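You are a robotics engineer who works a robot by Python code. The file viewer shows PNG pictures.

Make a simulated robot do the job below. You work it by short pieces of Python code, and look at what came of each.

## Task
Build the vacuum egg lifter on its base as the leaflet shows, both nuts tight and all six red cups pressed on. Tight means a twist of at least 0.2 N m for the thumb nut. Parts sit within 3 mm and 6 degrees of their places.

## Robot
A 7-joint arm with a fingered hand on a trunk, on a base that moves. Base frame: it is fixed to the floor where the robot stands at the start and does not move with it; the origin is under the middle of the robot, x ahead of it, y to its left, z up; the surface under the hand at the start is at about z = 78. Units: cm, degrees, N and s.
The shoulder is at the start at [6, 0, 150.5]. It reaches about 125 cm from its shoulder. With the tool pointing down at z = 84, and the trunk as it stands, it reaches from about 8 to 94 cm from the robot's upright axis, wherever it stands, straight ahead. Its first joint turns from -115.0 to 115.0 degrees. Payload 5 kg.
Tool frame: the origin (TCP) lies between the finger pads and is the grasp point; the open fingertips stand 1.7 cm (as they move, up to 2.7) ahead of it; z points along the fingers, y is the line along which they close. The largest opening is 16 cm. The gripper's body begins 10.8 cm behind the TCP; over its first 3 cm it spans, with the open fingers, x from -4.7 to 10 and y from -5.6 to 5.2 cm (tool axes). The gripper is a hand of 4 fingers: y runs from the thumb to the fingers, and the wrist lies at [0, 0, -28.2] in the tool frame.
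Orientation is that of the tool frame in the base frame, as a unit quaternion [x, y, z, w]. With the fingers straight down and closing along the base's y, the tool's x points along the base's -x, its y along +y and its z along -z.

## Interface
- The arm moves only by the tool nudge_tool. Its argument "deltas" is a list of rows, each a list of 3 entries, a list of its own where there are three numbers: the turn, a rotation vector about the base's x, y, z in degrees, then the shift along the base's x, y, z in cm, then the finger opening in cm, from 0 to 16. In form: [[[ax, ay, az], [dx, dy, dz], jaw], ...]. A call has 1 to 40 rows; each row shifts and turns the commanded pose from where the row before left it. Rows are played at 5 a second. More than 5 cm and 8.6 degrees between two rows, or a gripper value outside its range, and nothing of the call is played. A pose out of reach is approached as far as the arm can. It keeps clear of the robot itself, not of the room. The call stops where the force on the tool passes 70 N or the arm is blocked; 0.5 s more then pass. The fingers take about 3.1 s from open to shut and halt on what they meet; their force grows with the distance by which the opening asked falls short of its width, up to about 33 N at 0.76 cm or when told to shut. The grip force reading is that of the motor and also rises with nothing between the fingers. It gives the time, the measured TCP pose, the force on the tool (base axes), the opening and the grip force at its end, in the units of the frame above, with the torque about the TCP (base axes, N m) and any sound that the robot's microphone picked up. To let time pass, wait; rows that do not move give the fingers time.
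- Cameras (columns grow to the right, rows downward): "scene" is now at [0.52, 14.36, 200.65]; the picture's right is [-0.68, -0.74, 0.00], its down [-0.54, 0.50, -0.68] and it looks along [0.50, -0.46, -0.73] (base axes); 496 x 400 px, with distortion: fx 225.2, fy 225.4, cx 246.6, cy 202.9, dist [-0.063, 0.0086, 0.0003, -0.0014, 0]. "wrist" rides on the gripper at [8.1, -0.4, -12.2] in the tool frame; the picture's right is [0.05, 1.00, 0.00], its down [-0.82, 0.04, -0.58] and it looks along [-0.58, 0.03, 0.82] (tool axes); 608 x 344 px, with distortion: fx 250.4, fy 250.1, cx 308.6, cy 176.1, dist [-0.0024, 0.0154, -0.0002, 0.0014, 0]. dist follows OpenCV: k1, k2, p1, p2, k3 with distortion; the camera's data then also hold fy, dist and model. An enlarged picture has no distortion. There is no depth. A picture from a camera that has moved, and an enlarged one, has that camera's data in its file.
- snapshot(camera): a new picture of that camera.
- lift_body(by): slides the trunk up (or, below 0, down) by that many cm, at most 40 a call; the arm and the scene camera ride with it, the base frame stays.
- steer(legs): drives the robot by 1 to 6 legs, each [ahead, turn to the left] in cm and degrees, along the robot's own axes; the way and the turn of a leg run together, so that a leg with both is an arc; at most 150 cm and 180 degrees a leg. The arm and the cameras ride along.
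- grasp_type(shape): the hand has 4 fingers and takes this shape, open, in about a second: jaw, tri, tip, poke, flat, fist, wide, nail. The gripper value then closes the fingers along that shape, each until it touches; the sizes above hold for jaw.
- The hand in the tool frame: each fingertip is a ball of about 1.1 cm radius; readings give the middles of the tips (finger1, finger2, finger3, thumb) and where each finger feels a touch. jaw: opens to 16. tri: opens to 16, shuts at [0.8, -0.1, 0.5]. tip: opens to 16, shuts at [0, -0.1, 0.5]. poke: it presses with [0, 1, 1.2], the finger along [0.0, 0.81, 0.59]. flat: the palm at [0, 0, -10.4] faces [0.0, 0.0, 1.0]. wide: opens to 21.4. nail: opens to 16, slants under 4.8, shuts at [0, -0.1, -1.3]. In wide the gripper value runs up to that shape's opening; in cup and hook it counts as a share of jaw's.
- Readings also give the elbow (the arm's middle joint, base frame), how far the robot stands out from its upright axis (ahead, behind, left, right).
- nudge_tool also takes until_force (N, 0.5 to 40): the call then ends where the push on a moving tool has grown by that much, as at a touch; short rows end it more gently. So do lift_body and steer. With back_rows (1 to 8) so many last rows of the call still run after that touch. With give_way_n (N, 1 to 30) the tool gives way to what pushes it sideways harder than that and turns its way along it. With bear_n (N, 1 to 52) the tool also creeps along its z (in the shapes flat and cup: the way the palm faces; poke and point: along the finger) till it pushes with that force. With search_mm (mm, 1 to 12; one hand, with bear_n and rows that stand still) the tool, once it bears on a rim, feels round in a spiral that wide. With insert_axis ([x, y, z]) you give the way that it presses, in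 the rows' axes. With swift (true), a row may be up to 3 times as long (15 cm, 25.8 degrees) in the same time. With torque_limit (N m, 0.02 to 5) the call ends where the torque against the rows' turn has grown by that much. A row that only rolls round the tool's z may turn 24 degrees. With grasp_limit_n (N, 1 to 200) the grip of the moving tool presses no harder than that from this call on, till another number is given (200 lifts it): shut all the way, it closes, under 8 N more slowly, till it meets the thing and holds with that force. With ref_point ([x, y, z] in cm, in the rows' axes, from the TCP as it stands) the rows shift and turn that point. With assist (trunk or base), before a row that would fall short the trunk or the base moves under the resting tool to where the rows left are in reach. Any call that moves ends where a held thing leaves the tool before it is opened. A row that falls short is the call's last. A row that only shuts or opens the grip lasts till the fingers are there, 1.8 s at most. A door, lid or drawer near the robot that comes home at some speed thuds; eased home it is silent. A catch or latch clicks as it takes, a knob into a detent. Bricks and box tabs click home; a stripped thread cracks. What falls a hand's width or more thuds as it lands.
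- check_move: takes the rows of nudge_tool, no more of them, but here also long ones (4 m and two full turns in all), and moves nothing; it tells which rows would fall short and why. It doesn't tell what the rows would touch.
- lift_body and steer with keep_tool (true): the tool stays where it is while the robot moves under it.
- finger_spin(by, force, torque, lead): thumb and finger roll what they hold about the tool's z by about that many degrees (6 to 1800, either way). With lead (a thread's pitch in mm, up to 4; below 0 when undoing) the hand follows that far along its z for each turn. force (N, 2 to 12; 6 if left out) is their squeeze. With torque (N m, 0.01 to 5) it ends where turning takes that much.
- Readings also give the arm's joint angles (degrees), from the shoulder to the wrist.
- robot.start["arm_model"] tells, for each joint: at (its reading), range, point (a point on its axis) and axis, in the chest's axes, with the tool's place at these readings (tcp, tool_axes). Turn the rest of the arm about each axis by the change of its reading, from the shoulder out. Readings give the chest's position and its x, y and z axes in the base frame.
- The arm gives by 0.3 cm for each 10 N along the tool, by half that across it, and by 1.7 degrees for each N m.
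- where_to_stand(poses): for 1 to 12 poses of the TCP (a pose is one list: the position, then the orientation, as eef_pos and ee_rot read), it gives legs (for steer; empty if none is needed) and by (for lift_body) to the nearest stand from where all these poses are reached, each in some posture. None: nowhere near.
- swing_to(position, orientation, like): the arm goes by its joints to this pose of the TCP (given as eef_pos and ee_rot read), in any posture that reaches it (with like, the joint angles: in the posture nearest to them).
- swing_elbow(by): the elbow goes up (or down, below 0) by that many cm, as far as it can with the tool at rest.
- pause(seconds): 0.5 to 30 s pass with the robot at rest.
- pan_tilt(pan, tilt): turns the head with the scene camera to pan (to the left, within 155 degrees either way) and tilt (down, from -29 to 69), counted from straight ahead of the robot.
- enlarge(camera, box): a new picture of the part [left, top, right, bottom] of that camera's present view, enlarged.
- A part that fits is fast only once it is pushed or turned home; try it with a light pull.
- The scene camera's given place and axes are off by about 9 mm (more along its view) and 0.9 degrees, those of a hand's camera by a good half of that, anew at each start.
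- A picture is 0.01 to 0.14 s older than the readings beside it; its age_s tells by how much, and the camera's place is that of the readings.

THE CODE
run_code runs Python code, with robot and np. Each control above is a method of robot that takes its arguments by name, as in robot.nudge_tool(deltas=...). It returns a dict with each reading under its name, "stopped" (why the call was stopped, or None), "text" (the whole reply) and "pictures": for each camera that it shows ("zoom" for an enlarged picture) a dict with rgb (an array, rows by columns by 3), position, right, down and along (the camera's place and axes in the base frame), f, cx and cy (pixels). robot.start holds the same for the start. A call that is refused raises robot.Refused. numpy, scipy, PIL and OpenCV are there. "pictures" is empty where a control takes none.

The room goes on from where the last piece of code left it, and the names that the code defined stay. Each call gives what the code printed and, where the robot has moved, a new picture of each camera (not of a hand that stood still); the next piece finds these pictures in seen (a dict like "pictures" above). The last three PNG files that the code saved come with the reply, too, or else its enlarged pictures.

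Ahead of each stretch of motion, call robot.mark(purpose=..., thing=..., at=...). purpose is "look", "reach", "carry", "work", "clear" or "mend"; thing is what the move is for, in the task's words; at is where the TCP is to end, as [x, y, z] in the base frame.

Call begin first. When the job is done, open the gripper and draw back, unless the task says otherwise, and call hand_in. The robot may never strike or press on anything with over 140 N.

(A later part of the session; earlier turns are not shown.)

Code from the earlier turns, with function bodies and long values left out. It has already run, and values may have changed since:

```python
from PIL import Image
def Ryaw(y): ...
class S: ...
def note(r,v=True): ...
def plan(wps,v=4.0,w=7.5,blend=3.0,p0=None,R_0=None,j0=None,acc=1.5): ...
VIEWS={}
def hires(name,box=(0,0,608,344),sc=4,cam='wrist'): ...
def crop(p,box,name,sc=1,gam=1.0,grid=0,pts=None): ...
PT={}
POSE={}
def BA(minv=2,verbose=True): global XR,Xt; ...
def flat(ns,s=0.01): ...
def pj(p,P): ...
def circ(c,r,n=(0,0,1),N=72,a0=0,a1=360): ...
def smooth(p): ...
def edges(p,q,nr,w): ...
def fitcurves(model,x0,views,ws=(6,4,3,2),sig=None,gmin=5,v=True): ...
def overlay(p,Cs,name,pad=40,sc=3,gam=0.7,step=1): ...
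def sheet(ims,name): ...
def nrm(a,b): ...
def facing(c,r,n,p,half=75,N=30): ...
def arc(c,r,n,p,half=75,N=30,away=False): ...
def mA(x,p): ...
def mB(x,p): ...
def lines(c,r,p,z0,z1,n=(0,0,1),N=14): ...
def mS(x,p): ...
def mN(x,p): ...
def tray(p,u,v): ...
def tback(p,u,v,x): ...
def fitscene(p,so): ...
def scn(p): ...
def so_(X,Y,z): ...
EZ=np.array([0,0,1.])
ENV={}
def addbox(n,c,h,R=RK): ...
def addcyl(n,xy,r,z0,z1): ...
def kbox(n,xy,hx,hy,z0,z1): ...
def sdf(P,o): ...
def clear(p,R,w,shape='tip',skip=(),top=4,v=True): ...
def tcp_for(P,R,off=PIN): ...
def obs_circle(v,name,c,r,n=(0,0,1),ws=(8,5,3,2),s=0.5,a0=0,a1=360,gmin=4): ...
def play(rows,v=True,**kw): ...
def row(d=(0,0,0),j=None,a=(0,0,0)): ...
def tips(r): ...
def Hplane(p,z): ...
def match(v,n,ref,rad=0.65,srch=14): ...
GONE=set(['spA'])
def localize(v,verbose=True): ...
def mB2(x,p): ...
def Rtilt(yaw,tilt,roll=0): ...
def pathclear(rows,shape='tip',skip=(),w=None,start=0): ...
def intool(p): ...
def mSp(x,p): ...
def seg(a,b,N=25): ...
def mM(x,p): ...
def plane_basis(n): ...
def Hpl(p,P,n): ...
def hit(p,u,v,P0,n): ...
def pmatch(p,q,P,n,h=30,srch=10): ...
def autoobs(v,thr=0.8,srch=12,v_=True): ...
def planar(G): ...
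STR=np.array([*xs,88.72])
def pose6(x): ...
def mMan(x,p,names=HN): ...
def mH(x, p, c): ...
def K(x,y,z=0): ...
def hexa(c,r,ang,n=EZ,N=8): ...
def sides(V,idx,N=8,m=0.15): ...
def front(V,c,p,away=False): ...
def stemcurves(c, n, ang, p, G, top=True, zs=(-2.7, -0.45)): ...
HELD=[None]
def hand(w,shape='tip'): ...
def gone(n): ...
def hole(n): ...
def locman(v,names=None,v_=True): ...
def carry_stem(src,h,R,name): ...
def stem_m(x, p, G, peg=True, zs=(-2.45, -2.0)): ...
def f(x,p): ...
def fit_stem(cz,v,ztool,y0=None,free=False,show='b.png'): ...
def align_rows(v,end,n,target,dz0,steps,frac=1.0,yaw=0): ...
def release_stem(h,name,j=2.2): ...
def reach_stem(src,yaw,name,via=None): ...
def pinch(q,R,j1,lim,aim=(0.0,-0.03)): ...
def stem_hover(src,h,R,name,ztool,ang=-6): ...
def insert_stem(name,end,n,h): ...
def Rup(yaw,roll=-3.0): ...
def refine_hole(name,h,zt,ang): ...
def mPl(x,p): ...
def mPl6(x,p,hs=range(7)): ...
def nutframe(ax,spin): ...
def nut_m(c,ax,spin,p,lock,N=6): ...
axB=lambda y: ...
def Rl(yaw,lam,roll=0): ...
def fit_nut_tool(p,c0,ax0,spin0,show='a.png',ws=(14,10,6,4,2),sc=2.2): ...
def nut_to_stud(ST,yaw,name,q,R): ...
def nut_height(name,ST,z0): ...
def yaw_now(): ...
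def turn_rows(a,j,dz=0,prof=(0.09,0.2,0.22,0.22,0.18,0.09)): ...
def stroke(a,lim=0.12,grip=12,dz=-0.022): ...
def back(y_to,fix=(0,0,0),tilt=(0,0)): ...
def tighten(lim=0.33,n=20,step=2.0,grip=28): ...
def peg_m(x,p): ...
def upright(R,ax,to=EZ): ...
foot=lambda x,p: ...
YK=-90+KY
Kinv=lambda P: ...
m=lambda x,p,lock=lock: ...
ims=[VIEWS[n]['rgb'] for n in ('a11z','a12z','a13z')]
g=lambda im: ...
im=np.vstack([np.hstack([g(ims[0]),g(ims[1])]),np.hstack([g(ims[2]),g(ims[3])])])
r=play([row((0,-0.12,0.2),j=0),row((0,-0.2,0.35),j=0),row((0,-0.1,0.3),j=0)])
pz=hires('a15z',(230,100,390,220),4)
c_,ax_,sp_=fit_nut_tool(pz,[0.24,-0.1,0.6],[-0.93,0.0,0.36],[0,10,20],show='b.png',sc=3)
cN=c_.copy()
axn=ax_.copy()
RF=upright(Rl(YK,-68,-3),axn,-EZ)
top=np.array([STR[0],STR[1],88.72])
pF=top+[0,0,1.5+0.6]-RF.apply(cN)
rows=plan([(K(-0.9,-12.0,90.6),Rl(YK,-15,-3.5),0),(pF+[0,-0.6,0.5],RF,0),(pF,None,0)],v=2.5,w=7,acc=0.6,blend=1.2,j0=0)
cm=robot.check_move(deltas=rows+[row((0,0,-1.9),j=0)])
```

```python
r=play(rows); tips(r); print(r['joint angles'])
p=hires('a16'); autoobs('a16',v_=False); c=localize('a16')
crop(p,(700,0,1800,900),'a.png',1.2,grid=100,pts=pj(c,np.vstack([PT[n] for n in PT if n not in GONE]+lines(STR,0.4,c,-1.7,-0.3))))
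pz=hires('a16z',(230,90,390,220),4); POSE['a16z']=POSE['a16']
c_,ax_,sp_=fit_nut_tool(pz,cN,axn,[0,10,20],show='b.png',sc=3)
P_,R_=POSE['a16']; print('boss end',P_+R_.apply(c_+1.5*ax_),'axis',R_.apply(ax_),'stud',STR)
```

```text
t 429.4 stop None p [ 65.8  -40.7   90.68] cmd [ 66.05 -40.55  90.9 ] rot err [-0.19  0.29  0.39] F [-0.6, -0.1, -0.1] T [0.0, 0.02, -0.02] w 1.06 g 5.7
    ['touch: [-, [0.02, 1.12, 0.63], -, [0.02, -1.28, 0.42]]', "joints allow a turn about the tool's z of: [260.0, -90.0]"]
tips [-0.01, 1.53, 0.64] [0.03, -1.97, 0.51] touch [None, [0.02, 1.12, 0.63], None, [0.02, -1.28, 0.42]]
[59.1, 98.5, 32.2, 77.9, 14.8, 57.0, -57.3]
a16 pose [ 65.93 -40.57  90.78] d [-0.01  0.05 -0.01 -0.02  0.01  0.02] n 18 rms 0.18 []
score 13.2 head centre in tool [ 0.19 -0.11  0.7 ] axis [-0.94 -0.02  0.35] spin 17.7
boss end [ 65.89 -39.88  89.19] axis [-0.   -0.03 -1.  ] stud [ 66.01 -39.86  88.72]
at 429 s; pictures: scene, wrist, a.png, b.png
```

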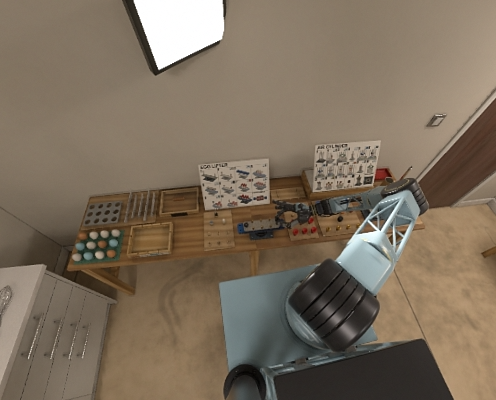

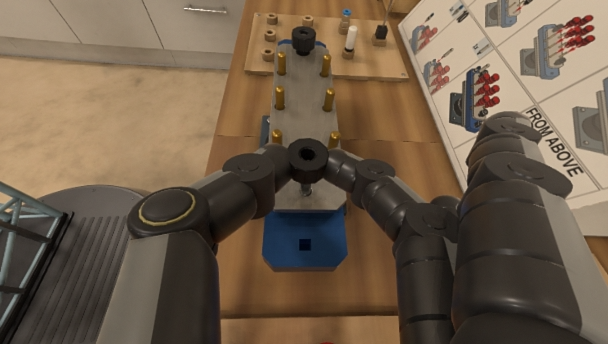

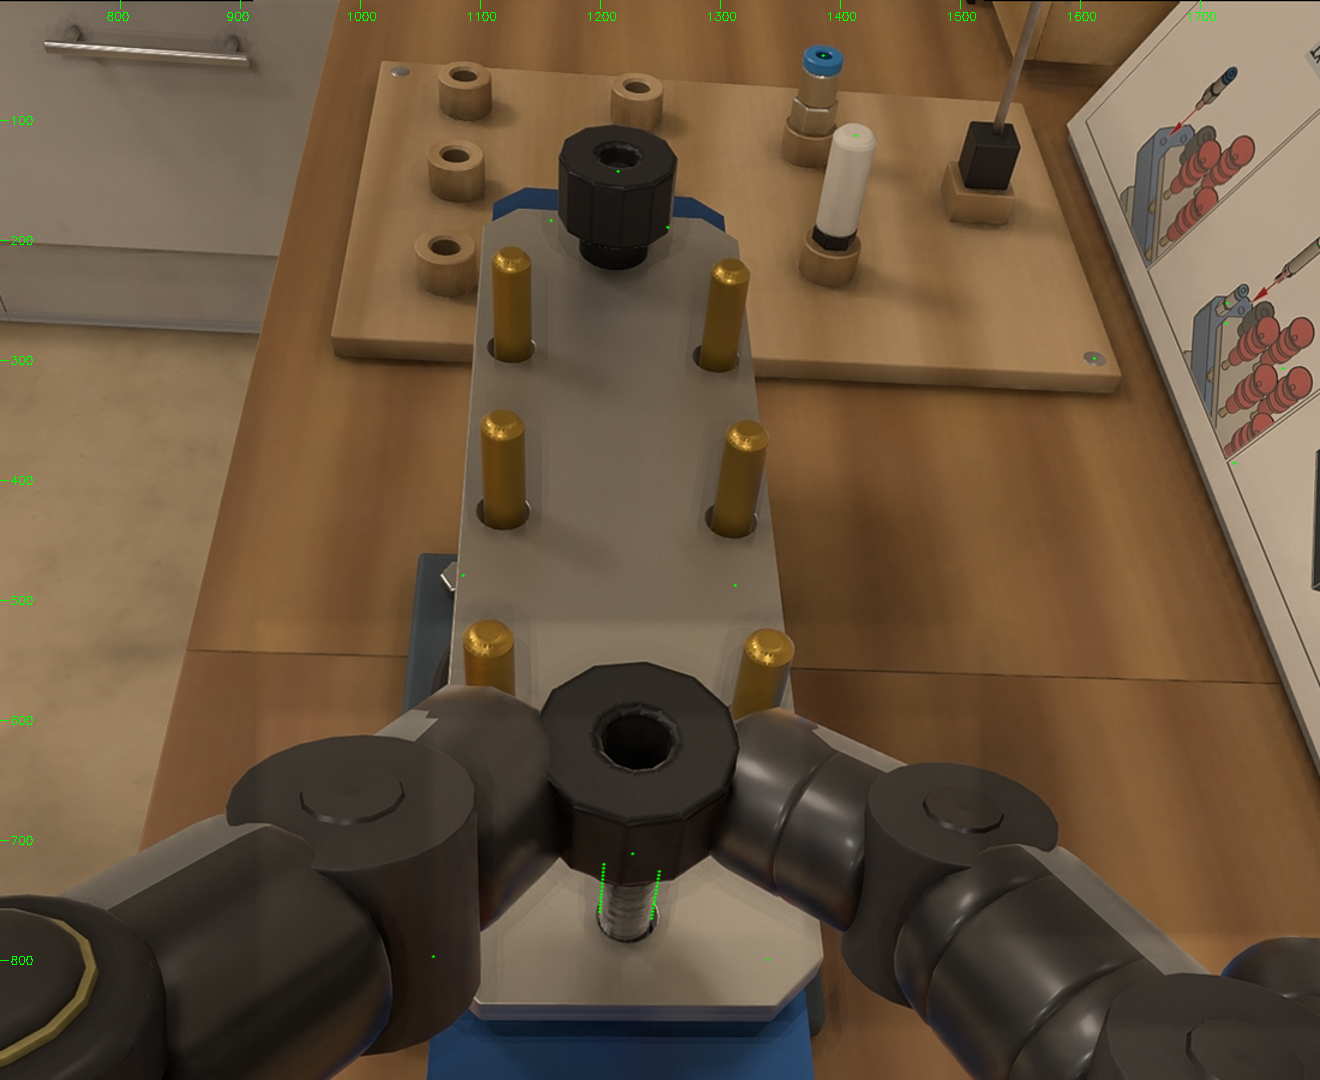

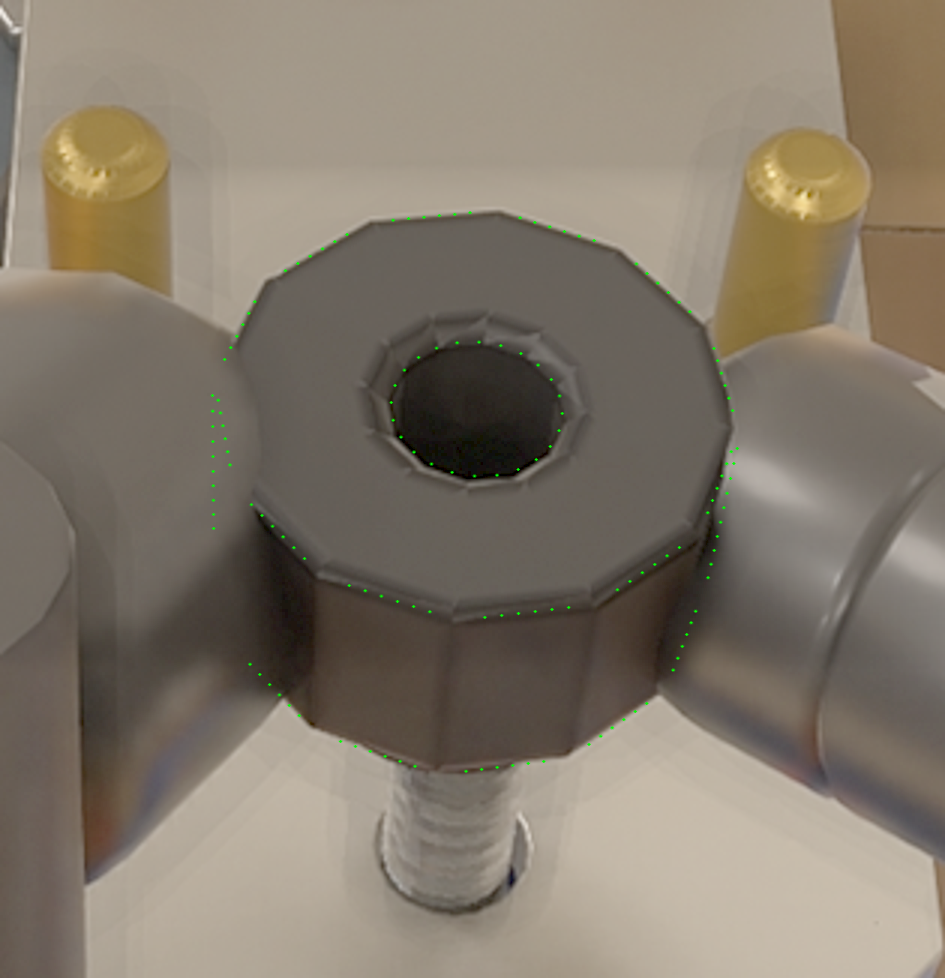

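```python
S.cp=POSE['a16'][0].copy()
rows=[row((0.09,0.01,-0.15),j=0),row((0,0,-0.15),j=0)]+[row((0,0,-0.16),j=0)]*4+[row((0,0,-0.25),j=0)]*3+[row((0,0,-0.13),j=0)]*1
r=play(rows,until_force=2.0); tips(r)
p=hires('a17'); autoobs('a17',v_=False); c=localize('a17')
pz=hires('a17z',(230,90,390,220),4); POSE['a17z']=POSE['a17']
c_,ax_,sp_=fit_nut_tool(pz,cN,axn,[0,10,20],show='b.png',sc=3)
P_,R_=POSE['a17']; print('boss end',P_+R_.apply(c_+1.5*ax_),'axis',R_.apply(ax_),'stud',STR)
```

```text
t 432.5 stop stopped in row 10: the force on the tool changed by as much as was asked; the commanded pose now lies on the row's line, as far along as the tool got p [ 65.93 -40.66  88.91] cmd [ 65.93 -40.66  88.91] rot err [-0.15  0.2   0.23] F [0.0, -0.3, -0.4] T [-0.01, 0.0, -0.04] w 1.07 g 5.9
    ['touch: [-, [-0.05, 1.11, 0.61], -, [0.06, -1.29, 0.53]]', "joints allow a turn about the tool's z of: [260.0, -70.0]", "stopped in row 10: the force on the tool changed by as much as was asked; the commanded pose now lies on the row's line, as far along as the tool got"]
tips [-0.01, 1.53, 0.64] [0.03, -1.97, 0.51] touch [None, [-0.05, 1.11, 0.61], None, [0.06, -1.29, 0.53]]
a17 pose [ 66.   -40.54  88.9 ] d [ 0.01  0.13 -0.01 -0.04  0.01  0.05] n 19 rms 0.24 []
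score 13.0 head centre in tool [ 0.13 -0.08  0.81] axis [-0.92 -0.02  0.39] spin 18.2
boss end [ 66.01 -39.7   87.22] axis [ 0.01  0.02 -1.  ] stud [ 66.01 -39.86  88.72]
at 432 s; pictures: scene, wrist, b.png
```

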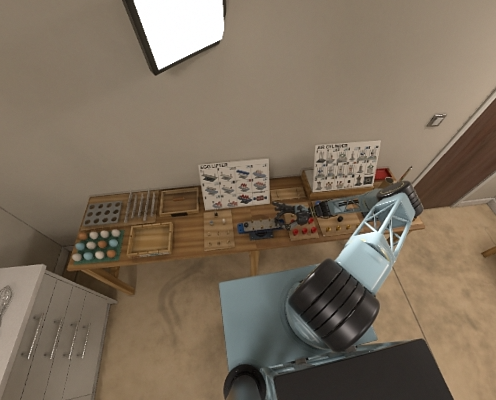

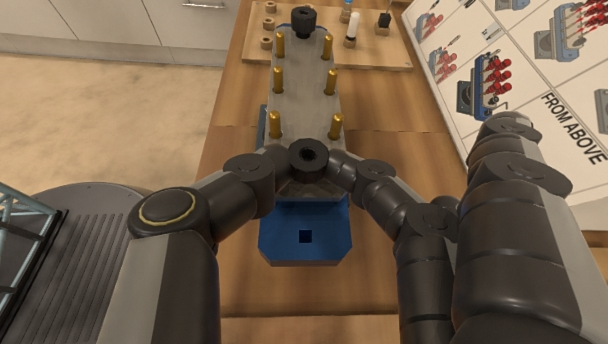

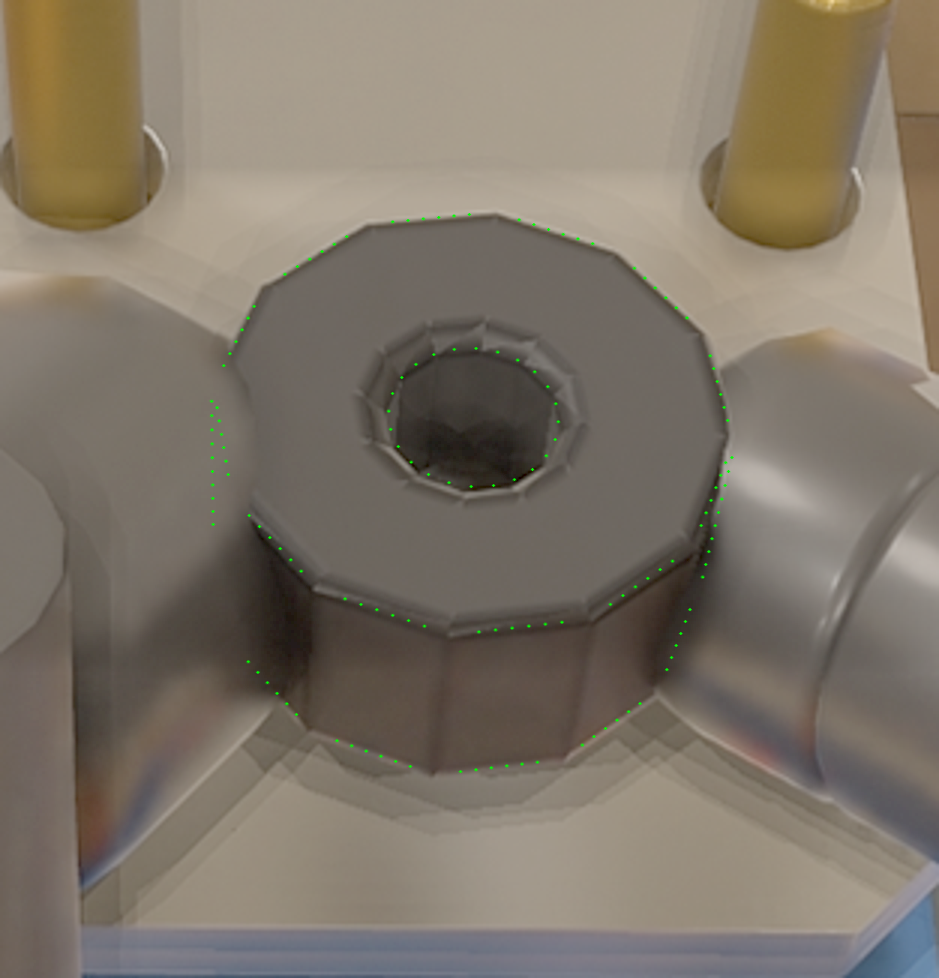

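```python
HELD[0]=None
S.cp=POSE['a17'][0].copy()
for yw in (-56,-60,-64,-122,-126,-130):
    print(yw,end=' '); clear([STR[0],STR[1],89.1],Ryaw(yw),3.25,'tip',skip=('stR',),top=2)
RG=Ryaw(-61); hcR=np.array([STR[0],STR[1],88.9]); pG=hcR-RG.apply([0,-0.06,0.7])
Rm=Rl(YK+6,-30,-1.5)
rows=[row(j=3.4)]+plan([(hcR+[0,0,0.25]-Rm.apply([0,-0.08,0.6]),Rm,3.4),(pG,RG,3.25)],v=3,w=7.5,acc=1.0,blend=1.0,j0=3.4)
c=pathclear(rows,'tip',skip=('stR',)); cm=robot.check_move(deltas=rows); print(cm['text'][:100],len(rows))
if c>0.15 and 'every row' in cm['text']:
    robot.mark(purpose='work',thing='second thumb nut',at=[STR[0],STR[1],89.1])
    r=play(rows); tips(r); print(r['joint angles'])
    p=hires('a18'); autoobs('a18'); c=localize('a18')
    pz=hires('a18z',(250,100,370,200),6); POSE['a18z']=POSE['a18']
    c_,ax_,sp_=fit_nut_tool(pz,[0,-0.06,0.7],[0,0,1],[0,10,20],show='b.png',sc=2)
    print('head',POSE['a18'][0]+POSE['a18'][1].apply(c_))
```

```text
-56 [(0.36, 'f2', 'SmF3'), (0.55, 'f2', 'gplate')]
-60 [(0.55, 'f2', 'gplate'), (0.57, 'f2', 'SmF3')]
-64 [(0.55, 'f2', 'gplate'), (0.6, 'th', 'gplate')]
-122 [(0.55, 'f2', 'gplate'), (0.6, 'th', 'gplate')]
-126 [(0.54, 'th', 'SmN3'), (0.55, 'f2', 'gplate')]
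-130 [(0.35, 'th', 'SmN3'), (0.55, 'f2', 'gplate')]
path clearance [(0.58, 0, ('th', 'gplate')), (0.76, 14, ('f2', 'SmF3')), (0.8, 0, ('f2', 'gplate')), (1.86, 0, ('th', 'bossR')), (1.98, 0, ('th', 'mani'))]
every row is in reach
fingertips at the last pose, as now bent (base frame): [[73.6, -32.3, 89.3], [ 15
t 437.4 stop None p [ 65.96 -39.82  89.48] cmd [ 66.06 -39.83  89.6 ] rot err [-0.3   0.17 -0.34] F [-0.2, -0.1, -0.8] T [-0.01, -0.01, 0.03] w 3.29 g 0.0
    ["joints allow a turn about the tool's z of: [280.0, -210.0]"]
tips [0.05, 2.72, 0.58] [-0.02, -2.95, 0.32] touch None
[9.0, 70.9, -0.4, 106.4, 3.6, 2.7, -41.6]
a18 matched ['pegN1', 'pegN2', 'pegS2', 'boltNR', 'L17', 'L19', 'L37', 'riv0', 'riv1']
a18 pose [ 66.07 -39.84  89.51] d [ 0.02 -0.03 -0.02 -0.02  0.03  0.03] n 9 rms 0.9 [('pegN1', np.float64(2.4))]
score 14.8 head centre in tool [-0.03 -0.04  0.67] axis [-0.03 -0.    1.  ] spin 22.5
head [ 66.05 -39.89  88.84]
at 437 s; pictures: scene, wrist, b.png
```

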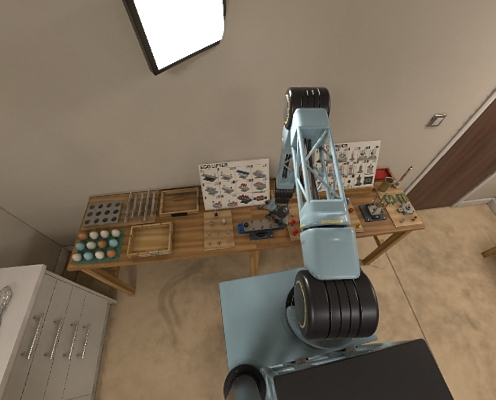

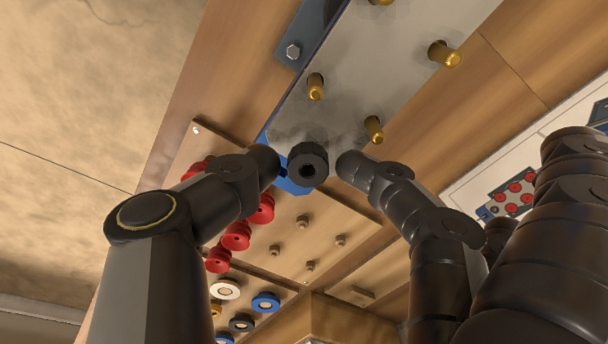

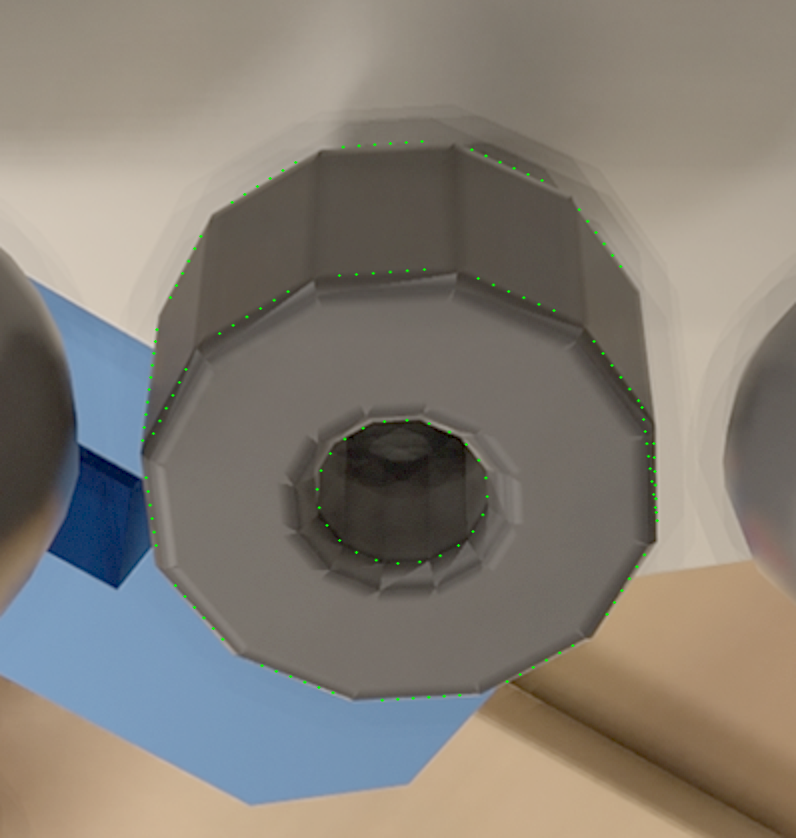

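```python
def nutR(name,show=None):
    pz=hires(name,(250,100,370,200),6); ct=intool(pz); best=None
    axt=S.R.inv().apply(-EZ)
    for sp in (0,10,20):
        lock={}; m=lambda x,p,lock=lock: nut_m(x[:3],axt,x[3],p,lock)
        x=fitcurves(m,[0,-0.05,0.7,sp],[ct],ws=(14,10,6,3,2),gmin=2.5,v=False)
        e=np.concatenate([(lambda q:edges(ct,q,(lambda tg:np.stack([tg[:,1],-tg[:,0]],1)/np.linalg.norm(tg,axis=1)[:,None])(np.gradient(q,axis=0)),1)[1])(pj(ct,C)) for C in m(x,ct)])
        s_=np.minimum(e,15).mean()
        if best is None or s_>best[0]: best=(s_,x,m)
    s_,x,m=best
    if show: overlay(ct,m(x,ct),show,sc=2,pad=70,gam=0.5)
    print('   nut in tool',x[:3],'spin',round(x[3]%30,1),'score',round(s_,1),'head z',round((S.p+S.R.apply(x[:3]))[2],2)); return x,s_
x,_=nutR('b0')
r=stroke(-66,dz=-0.10)
r=back(-60.5); x,_=nutR('b1')
r=stroke(-66.5,dz=-0.03)
r=back(-60.5); x,_=nutR('b2')
r=stroke(-66.5)
r=back(-60.5); x,_=nutR('b3','b.png')
```

```text
nut in tool [-0.05 -0.04  0.68] spin 23.0 score 14.7 head z 88.8
turn: yaw -127.4 stop None F [-0.9, -2.2, -0.3] T [0.0, 0.0, 0.03] w 2.22 g 12.0 z 89.39 touch [1, 3] None
  back: yaw -60.4 p [65.96, -39.82, 89.43] F [-0.5, 0.0, -0.6] touch None
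   nut in tool [-0.11 -0.1   0.63] spin 0.5 score 14.5 head z 88.8
turn: yaw -126.8 stop None F [-0.2, -1.9, -0.1] T [0.0, -0.02, 0.03] w 2.14 g 12.4 z 89.47 touch [1, 3] None
  back: yaw -60.2 p [66.05, -39.95, 89.42] F [-0.5, -0.2, 0.8] touch None
   nut in tool [-0.14 -0.09  0.63] spin 6.5 score 14.6 head z 88.79
turn: yaw -127.0 stop None F [1.6, 0.0, 0.1] T [-0.06, -0.05, 0.03] w 2.3 g 11.9 z 89.33 touch [1, 3] None
  back: yaw -60.5 p [65.89, -39.82, 89.6] F [0.4, 0.4, 0.2] touch None
   nut in tool [-0.06 -0.01  0.81] spin 13.2 score 14.7 head z 88.79
at 455 s; pictures: scene, wrist, b.png
```

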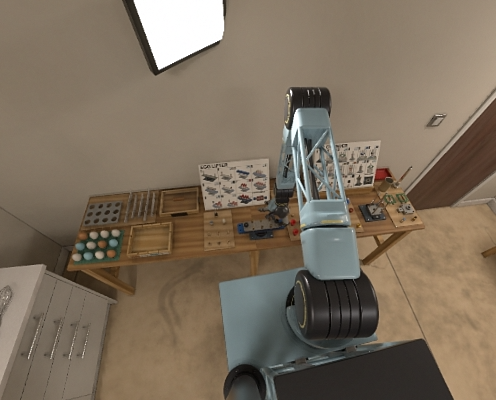

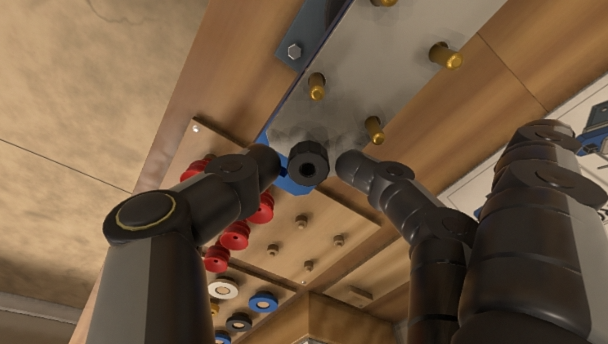

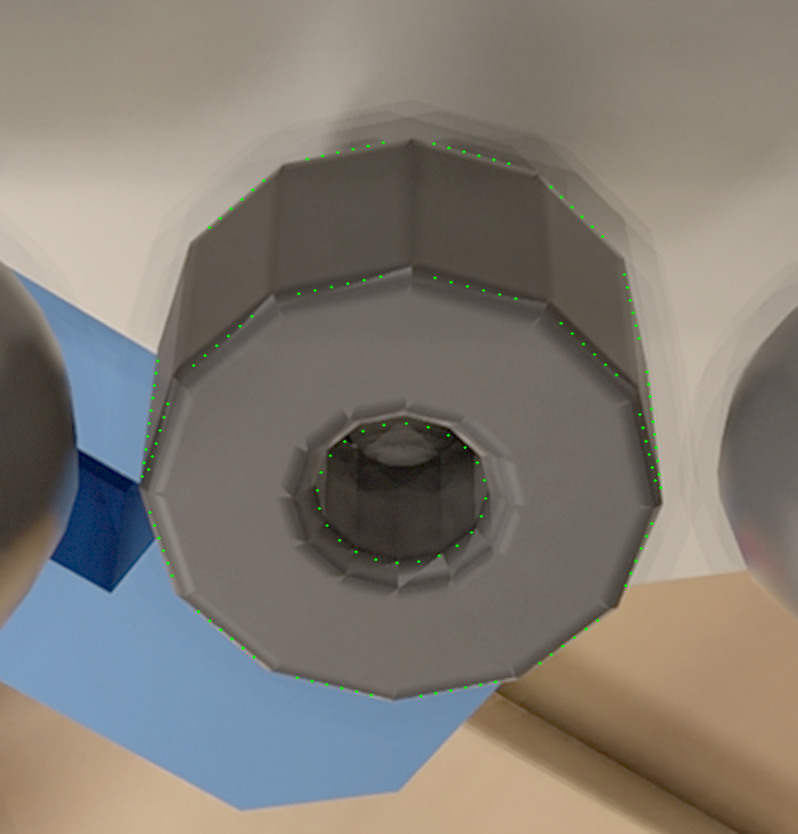

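```python
def screw(nmax,k0):
    for i in range(nmax):
        r=stroke(-127-yaw_now())
        t=r.get('touch') or [None]*4
        if r['stopped'] or np.linalg.norm(r['wrist_force'])>7 or t[0] or t[2] or r['width']<1.5: return r
        r=back(-60.5,fix=screw.fix); x,s_=nutR('b%d'%(k0+i))
        if s_<10 or r.get('touch'): return r
        e=x[:3]-np.array([-0.03,-0.04,0.68]); screw.fix=S.R.apply(np.where(np.abs(e)>0.1,0.5*e,0).clip(-0.1,0.1))
    return r
screw.fix=np.zeros(3)
r=screw(9,4)
x,_=nutR('bb','b.png')
```

```text
turn: yaw -127.0 stop None F [-0.3, -2.6, 0.1] T [-0.02, -0.03, -0.01] w 2.16 g 12.2 z 89.54 touch [1, 3] None
  back: yaw -60.4 p [65.99, -39.94, 89.59] F [0.6, -1.0, 0.0] touch None
   nut in tool [-0.02 -0.07  0.83] spin 17.6 score 14.7 head z 88.76
turn: yaw -127.3 stop None F [-1.1, -3.9, -1.0] T [-0.05, 0.0, 0.04] w 2.4 g 11.8 z 89.53 touch [1, 3] None
  back: yaw -60.0 p [65.98, -39.83, 89.63] F [0.7, 0.1, -0.5] touch None
   nut in tool [-0.04 -0.07  0.84] spin 25.8 score 14.7 head z 88.79
turn: yaw -127.4 stop None F [0.5, -2.5, 0.2] T [-0.06, -0.05, 0.04] w 2.14 g 11.9 z 89.46 touch [1, 3] None
  back: yaw -60.2 p [65.91, -39.93, 89.36] F [-0.2, -0.6, -0.7] touch None
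   nut in tool [-0.05 -0.01  0.68] spin 29.6 score 14.3 head z 88.68
turn: yaw -127.2 stop None F [-2.2, 0.6, -0.6] T [0.04, -0.03, -0.03] w 2.28 g 12.0 z 89.28 touch [1, 3] None
  back: yaw -60.3 p [66.1, -39.71, 89.31] F [0.3, -0.8, 0.2] touch None
   nut in tool [-0.   -0.13  0.69] spin 7.0 score 14.6 head z 88.62
turn: yaw -127.5 stop None F [-1.4, -2.4, 0.9] T [-0.03, 0.0, 0.0] w 2.02 g 11.9 z 89.41 touch [1, 3] None
  back: yaw -60.0 p [66.0, -39.84, 89.3] F [-0.7, 0.4, -0.4] touch None
   nut in tool [-0.06 -0.1   0.69] spin 12.1 score 14.6 head z 88.61
turn: yaw -127.2 stop None F [-1.6, -2.1, -0.2] T [-0.01, -0.01, 0.03] w 2.38 g 11.5 z 89.3 touch [1, 3] None
  back: yaw -60.4 p [66.02, -39.83, 89.33] F [0.2, -0.2, -0.4] touch None
   nut in tool [-0.04 -0.11  0.77] spin 16.1 score 14.7 head z 88.56
turn: yaw -127.2 stop None F [-1.1, -3.2, 0.5] T [-0.02, -0.02, 0.05] w 2.16 g 11.6 z 89.34 touch [1, 3] None
  back: yaw -60.3 p [66.04, -39.75, 89.37] F [0.2, -0.8, 0.0] touch None
   nut in tool [-0.06 -0.07  0.74] spin 23.9 score 14.6 head z 88.63
turn: yaw -127.3 stop None F [-2.9, -0.4, 0.0] T [-0.02, 0.04, 0.05] w 2.27 g 11.6 z 89.29 touch [1, 3] None
  back: yaw -60.4 p [66.05, -39.98, 89.31] F [0.2, 0.2, 0.1] touch None
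   nut in tool [ 0.02 -0.08  0.77] spin 24.3 score 14.6 head z 88.54
turn: yaw -126.9 stop None F [-2.0, -0.6, -0.3] T [-0.03, 0.01, 0.03] w 2.18 g 12.5 z 89.25 touch [1, 3] None
  back: yaw -60.3 p [65.95, -39.83, 89.33] F [-0.1, 0.1, -0.1] touch None
   nut in tool [ 0.   -0.05  0.84] spin 1.3 score 14.3 head z 88.49
   nut in tool [ 0.   -0.05  0.84] spin 1.3 score 14.3 head z 88.49
at 506 s; pictures: scene, wrist, b.png
```

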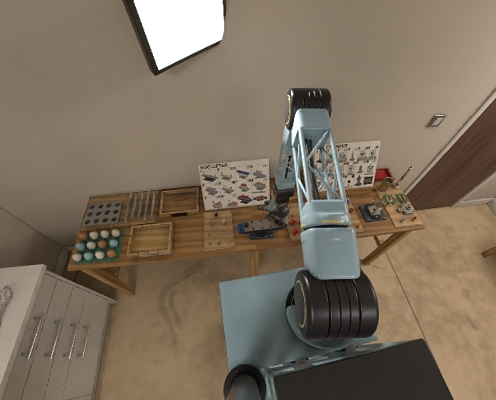

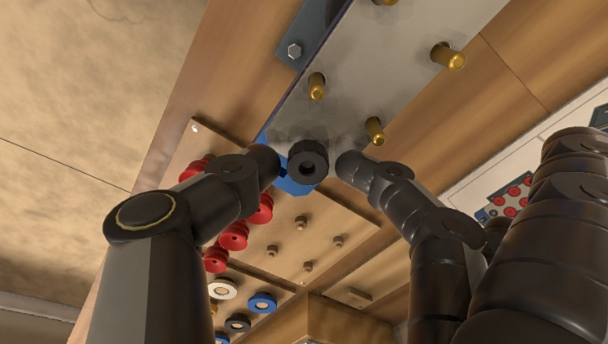

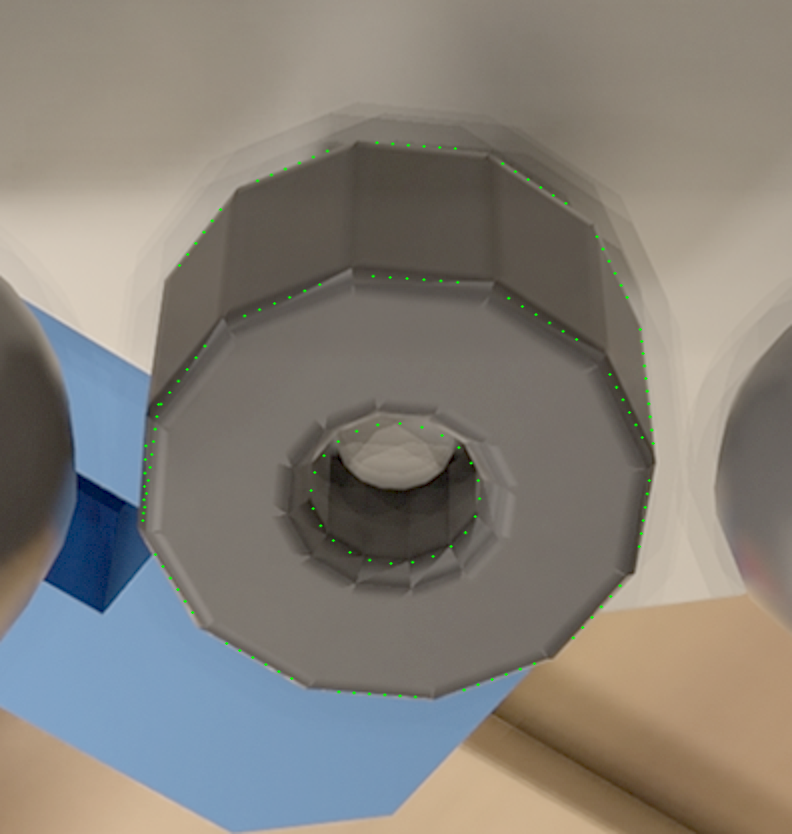

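```python
r=screw(12,20)
x,_=nutR('bc','b.png')
```

```text
turn: yaw -127.3 stop None F [-0.3, -3.2, -0.8] T [-0.01, -0.05, -0.01] w 2.14 g 11.5 z 89.34 touch [1, 3] None
  back: yaw -60.4 p [66.13, -39.84, 89.35] F [-0.3, 0.2, 0.0] touch None
   nut in tool [-0.01 -0.1   0.75] spin 6.3 score 14.4 head z 88.6
turn: yaw -127.2 stop None F [-1.1, -1.5, -0.2] T [-0.02, 0.05, 0.02] w 2.13 g 11.9 z 89.18 touch [1, 3] None
  back: yaw -60.3 p [65.96, -40.01, 89.33] F [-0.1, 0.1, -0.3] touch None
   nut in tool [-0.04 -0.11  0.76] spin 14.5 score 14.6 head z 88.57
turn: yaw -127.5 stop None F [-0.5, -2.7, -0.2] T [-0.05, -0.05, 0.02] w 2.01 g 12.7 z 89.14 touch [1, 3] None
  back: yaw -59.8 p [66.01, -39.92, 89.4] F [-0.8, -0.4, -0.5] touch None
   nut in tool [ 0.   -0.04  0.9 ] spin 18.8 score 14.4 head z 88.5
turn: yaw -127.4 stop None F [-3.1, -1.7, 0.6] T [-0.02, -0.02, 0.02] w 2.08 g 12.7 z 89.25 touch [1, 3] None
  back: yaw -60.3 p [66.0, -40.04, 89.23] F [-0.5, 0.5, 0.2] touch None
   nut in tool [ 0.   -0.08  0.71] spin 28.2 score 14.2 head z 88.52
turn: yaw -127.4 stop None F [-1.9, -5.0, 0.3] T [-0.02, -0.02, 0.04] w 1.95 g 12.0 z 89.15 touch [1, 3] None
  back: yaw -59.8 p [66.08, -39.85, 89.23] F [-0.6, -0.2, -1.2] touch None
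   nut in tool [-0.02 -0.14  0.82] spin 5.1 score 14.2 head z 88.41
turn: yaw -127.4 stop None F [-0.9, -3.4, 0.1] T [-0.03, 0.01, 0.02] w 2.13 g 12.0 z 89.19 touch [1, 3] None
  back: yaw -60.4 p [65.95, -39.99, 89.12] F [-0.1, -1.6, -0.2] touch None
   nut in tool [-0.01  0.04  0.65] spin 13.0 score 14.5 head z 88.47
turn: yaw -127.0 stop None F [-3.9, -2.7, 0.3] T [-0.01, 0.03, -0.01] w 2.07 g 12.0 z 88.88 touch [1, 3] None
  back: yaw -60.1 p [66.04, -39.9, 89.2] F [0.6, 0.1, -0.1] touch None
   nut in tool [-0.03 -0.06  0.74] spin 17.6 score 14.5 head z 88.46
turn: yaw -127.4 stop None F [-1.6, -0.5, -0.1] T [-0.03, -0.02, -0.02] w 2.2 g 12.5 z 88.96 touch [1, 3] None
  back: yaw -60.0 p [66.02, -39.84, 89.09] F [-0.9, -1.1, -0.5] touch None
   nut in tool [-0.07 -0.08  0.83] spin 23.7 score 14.5 head z 88.26
turn: yaw -127.4 stop None F [-1.3, -0.6, 1.1] T [-0.03, -0.03, 0.01] w 1.99 g 11.5 z 89.04 touch [1, 3] None
  back: yaw -60.5 p [66.14, -39.8, 88.93] F [-0.4, -0.1, 0.2] touch None
   nut in tool [-0.05 -0.09  0.68] spin 28.6 score 14.4 head z 88.25
turn: yaw -127.0 stop None F [-4.5, -1.4, 0.9] T [-0.08, 0.0, 0.1] w 1.98 g 12.5 z 89.05 touch [1, 3] None
  back: yaw -60.3 p [66.05, -39.74, 88.97] F [0.2, 0.1, 0.5] touch None
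   nut in tool [-0.05 -0.1   0.75] spin 29.1 score 14.5 head z 88.22
turn: yaw -120.3 stop stopped in row 9: the torque grew by the amount asked; the commanded pose is now the measured one F [-0.4, 0.3, 1.0] T [0.0, -0.03, 0.09] w 2.05 g 12.0 z 88.94 touch [1, 3] None
   nut in tool [-0.06 -0.04  0.67] spin 25.2 score 13.0 head z 88.27
at 565 s; pictures: scene, wrist, b.png
```

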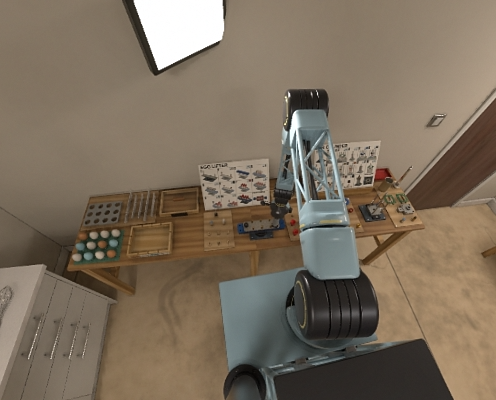

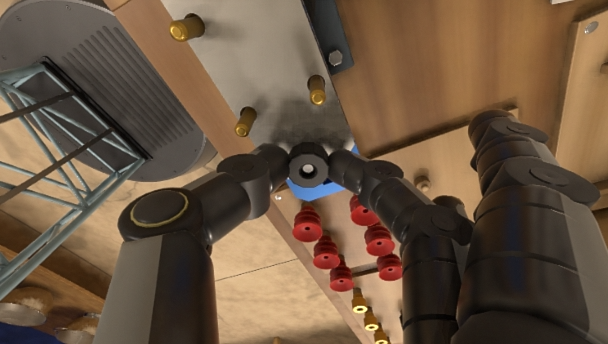

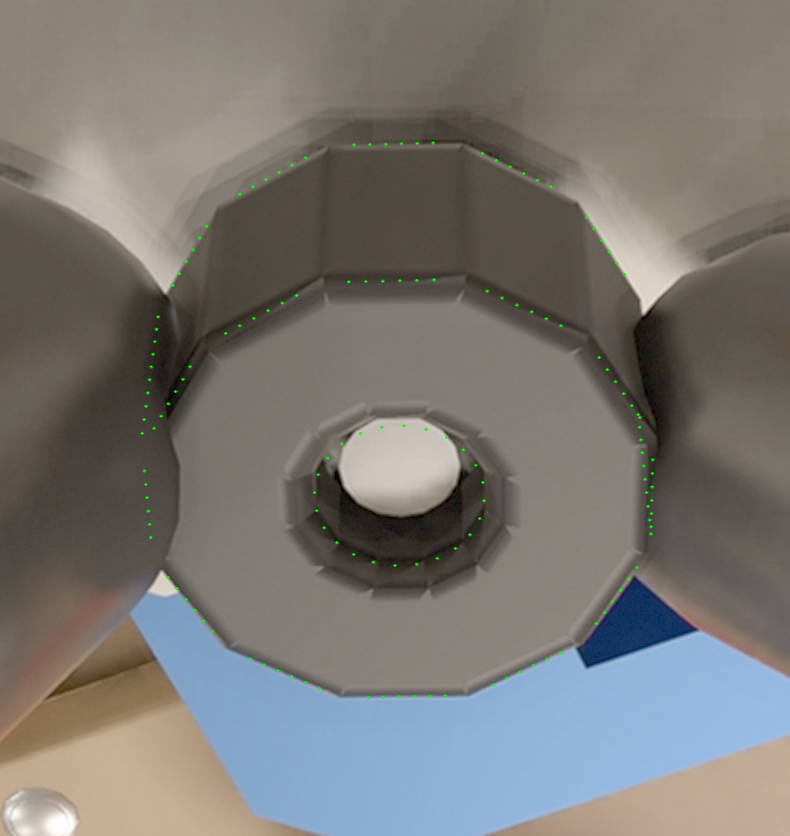

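```python
r=back(-61,fix=(0,0,0.08)); x,_=nutR('bd')
r=tighten(lim=0.33,n=21,step=3.0,grip=33)
x,_=nutR('be','b.png')
```

```text
back: yaw -60.9 p [66.0, -39.84, 88.99] F [-0.1, 0.0, 0.1] touch None
   nut in tool [-0.06 -0.01  0.74] spin 23.9 score 14.6 head z 88.25
gripped 32.4 [-0.02, -0.05, -0.05] [-1.7, 0.1, -0.2] [None, [0.04, 1.25, 0.67], None, [0.0, -1.22, 0.34]]
t: 574.7
eef_pos: [65.99, -39.86, 88.9]
ee_rot: [0.785, 0.619, -0.001, -0.001]
wrist_force: [-0.9, 0.2, 0.3]
torque: [0.0, -0.04, 0.22]
width: 1.91
gripper_force: 32.5
shape: tip
fingertips: [[2.94, 9.37, 0.4], [-0.01, 1.91, 0.66], [-3.04, 9.47, 0.51], [-0.03, -2.19, 0.27]]
touch: [-, [0.01, 1.22, 0.58], -, [0.19, -1.19, 0.27]]
joint angles: [9.2, 71.7, -0.2, 105.8, 4.9, 2.7, -0.7]
elbow: [59.7, -38.52, 163.24]
joints allow a turn about the tool's z of: [240.0, -250.0]
trunk travel left (down, up): [-86.9, 12.1]
robot x, y, heading: [5.5, -30.69, -0.3]
stands out: [71.5, 31.0, 35.0, 35.0]
chest position: [5.74, -30.75, 151.39]
chest axes: [[1.0, -0.0026, -0.0001], [0.0026, 1.0, 0.0], [0.0001, 0.0, 1.0]]
head pan, tilt: [-10.1, 55.1]
stopped in row 16: the torque grew by the amount asked; the commanded pose is now the measured one
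yaw -103.48599298561729
   nut in tool [-0.06 -0.02  0.64] spin 17.8 score 12.1 head z 88.26
at 575 s; pictures: scene, wrist, b.png
```

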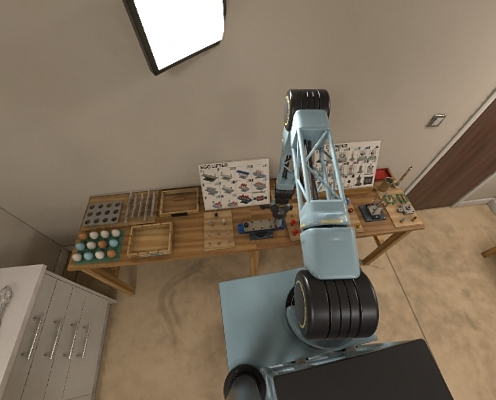

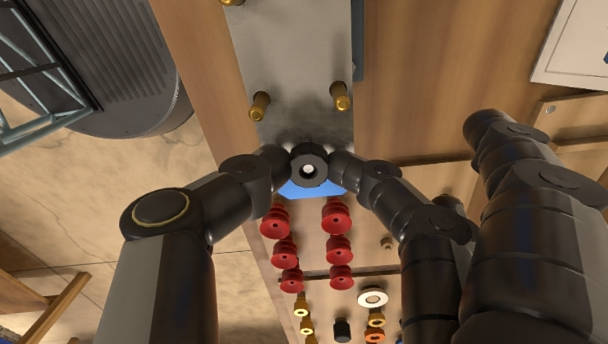

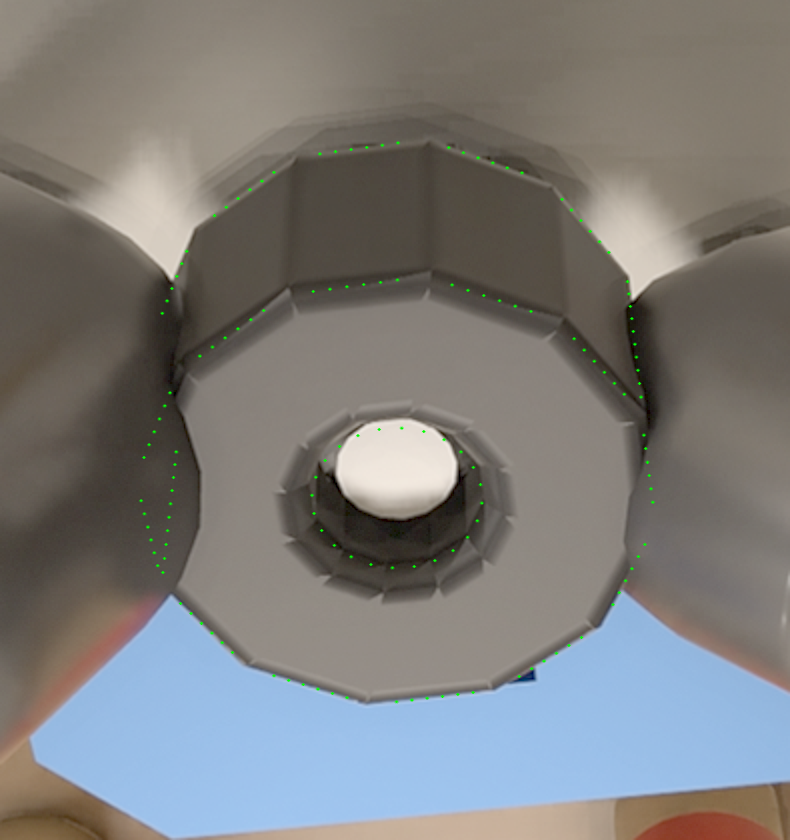

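```python
r=play([row(j=0,a=(0,0,-2.5))]*8,v=False,torque_limit=0.25,grasp_limit_n=33); print(r['stopped'],r['torque'],r['wrist_force'],r['gripper_force'],yaw_now(),r.get('sound'))
x,_=nutR('bf')
T=[]
for i in range(2):
    r=note(robot.pause(seconds=0.5),False); T.append(r['torque'][2])
print(T, r['text'])
```

```text
None [0.01, -0.1, 0.48] [0.3, 0.2, 0.2] 33.0 -123.28180365388963 None
   nut in tool [-0.04 -0.02  0.64] spin 16.1 score 12.0 head z 88.27
[0.43, 0.44] t: 578.5
eef_pos: [65.98, -39.86, 88.91]
ee_rot: [0.88, 0.476, 0.001, -0.002]
wrist_force: [-0.8, 0.2, 0.5]
mean force: [-1.27, -0.03, -0.25]
torque: [0.0, -0.08, 0.44]
width: 1.94
gripper_force: 32.5
shape: tip
fingertips: [[2.94, 9.37, 0.4], [-0.01, 1.91, 0.66], [-3.04, 9.47, 0.51], [-0.03, -2.19, 0.27]]
touch: [-, [-0.06, 1.3, 0.53], -, [0.11, -1.22, 0.27]]
joint angles: [9.2, 71.6, -0.4, 106.0, 14.5, 2.6, 9.3]
elbow: [59.7, -38.52, 163.24]
trunk travel left (down, up): [-86.9, 12.1]
robot x, y, heading: [5.5, -30.69, -0.3]
stands out: [71.4, 31.0, 35.0, 35.0]
chest position: [5.75, -30.75, 151.38]
chest axes: [[1.0, -0.0026, -0.0002], [0.0026, 1.0, 0.0], [0.0002, 0.0, 1.0]]
head pan, tilt: [-10.1, 55.1]
at 578 s; pictures: scene, wrist, 2130_zoom.png, 2131_zoom.png, 2132_zoom.png
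```

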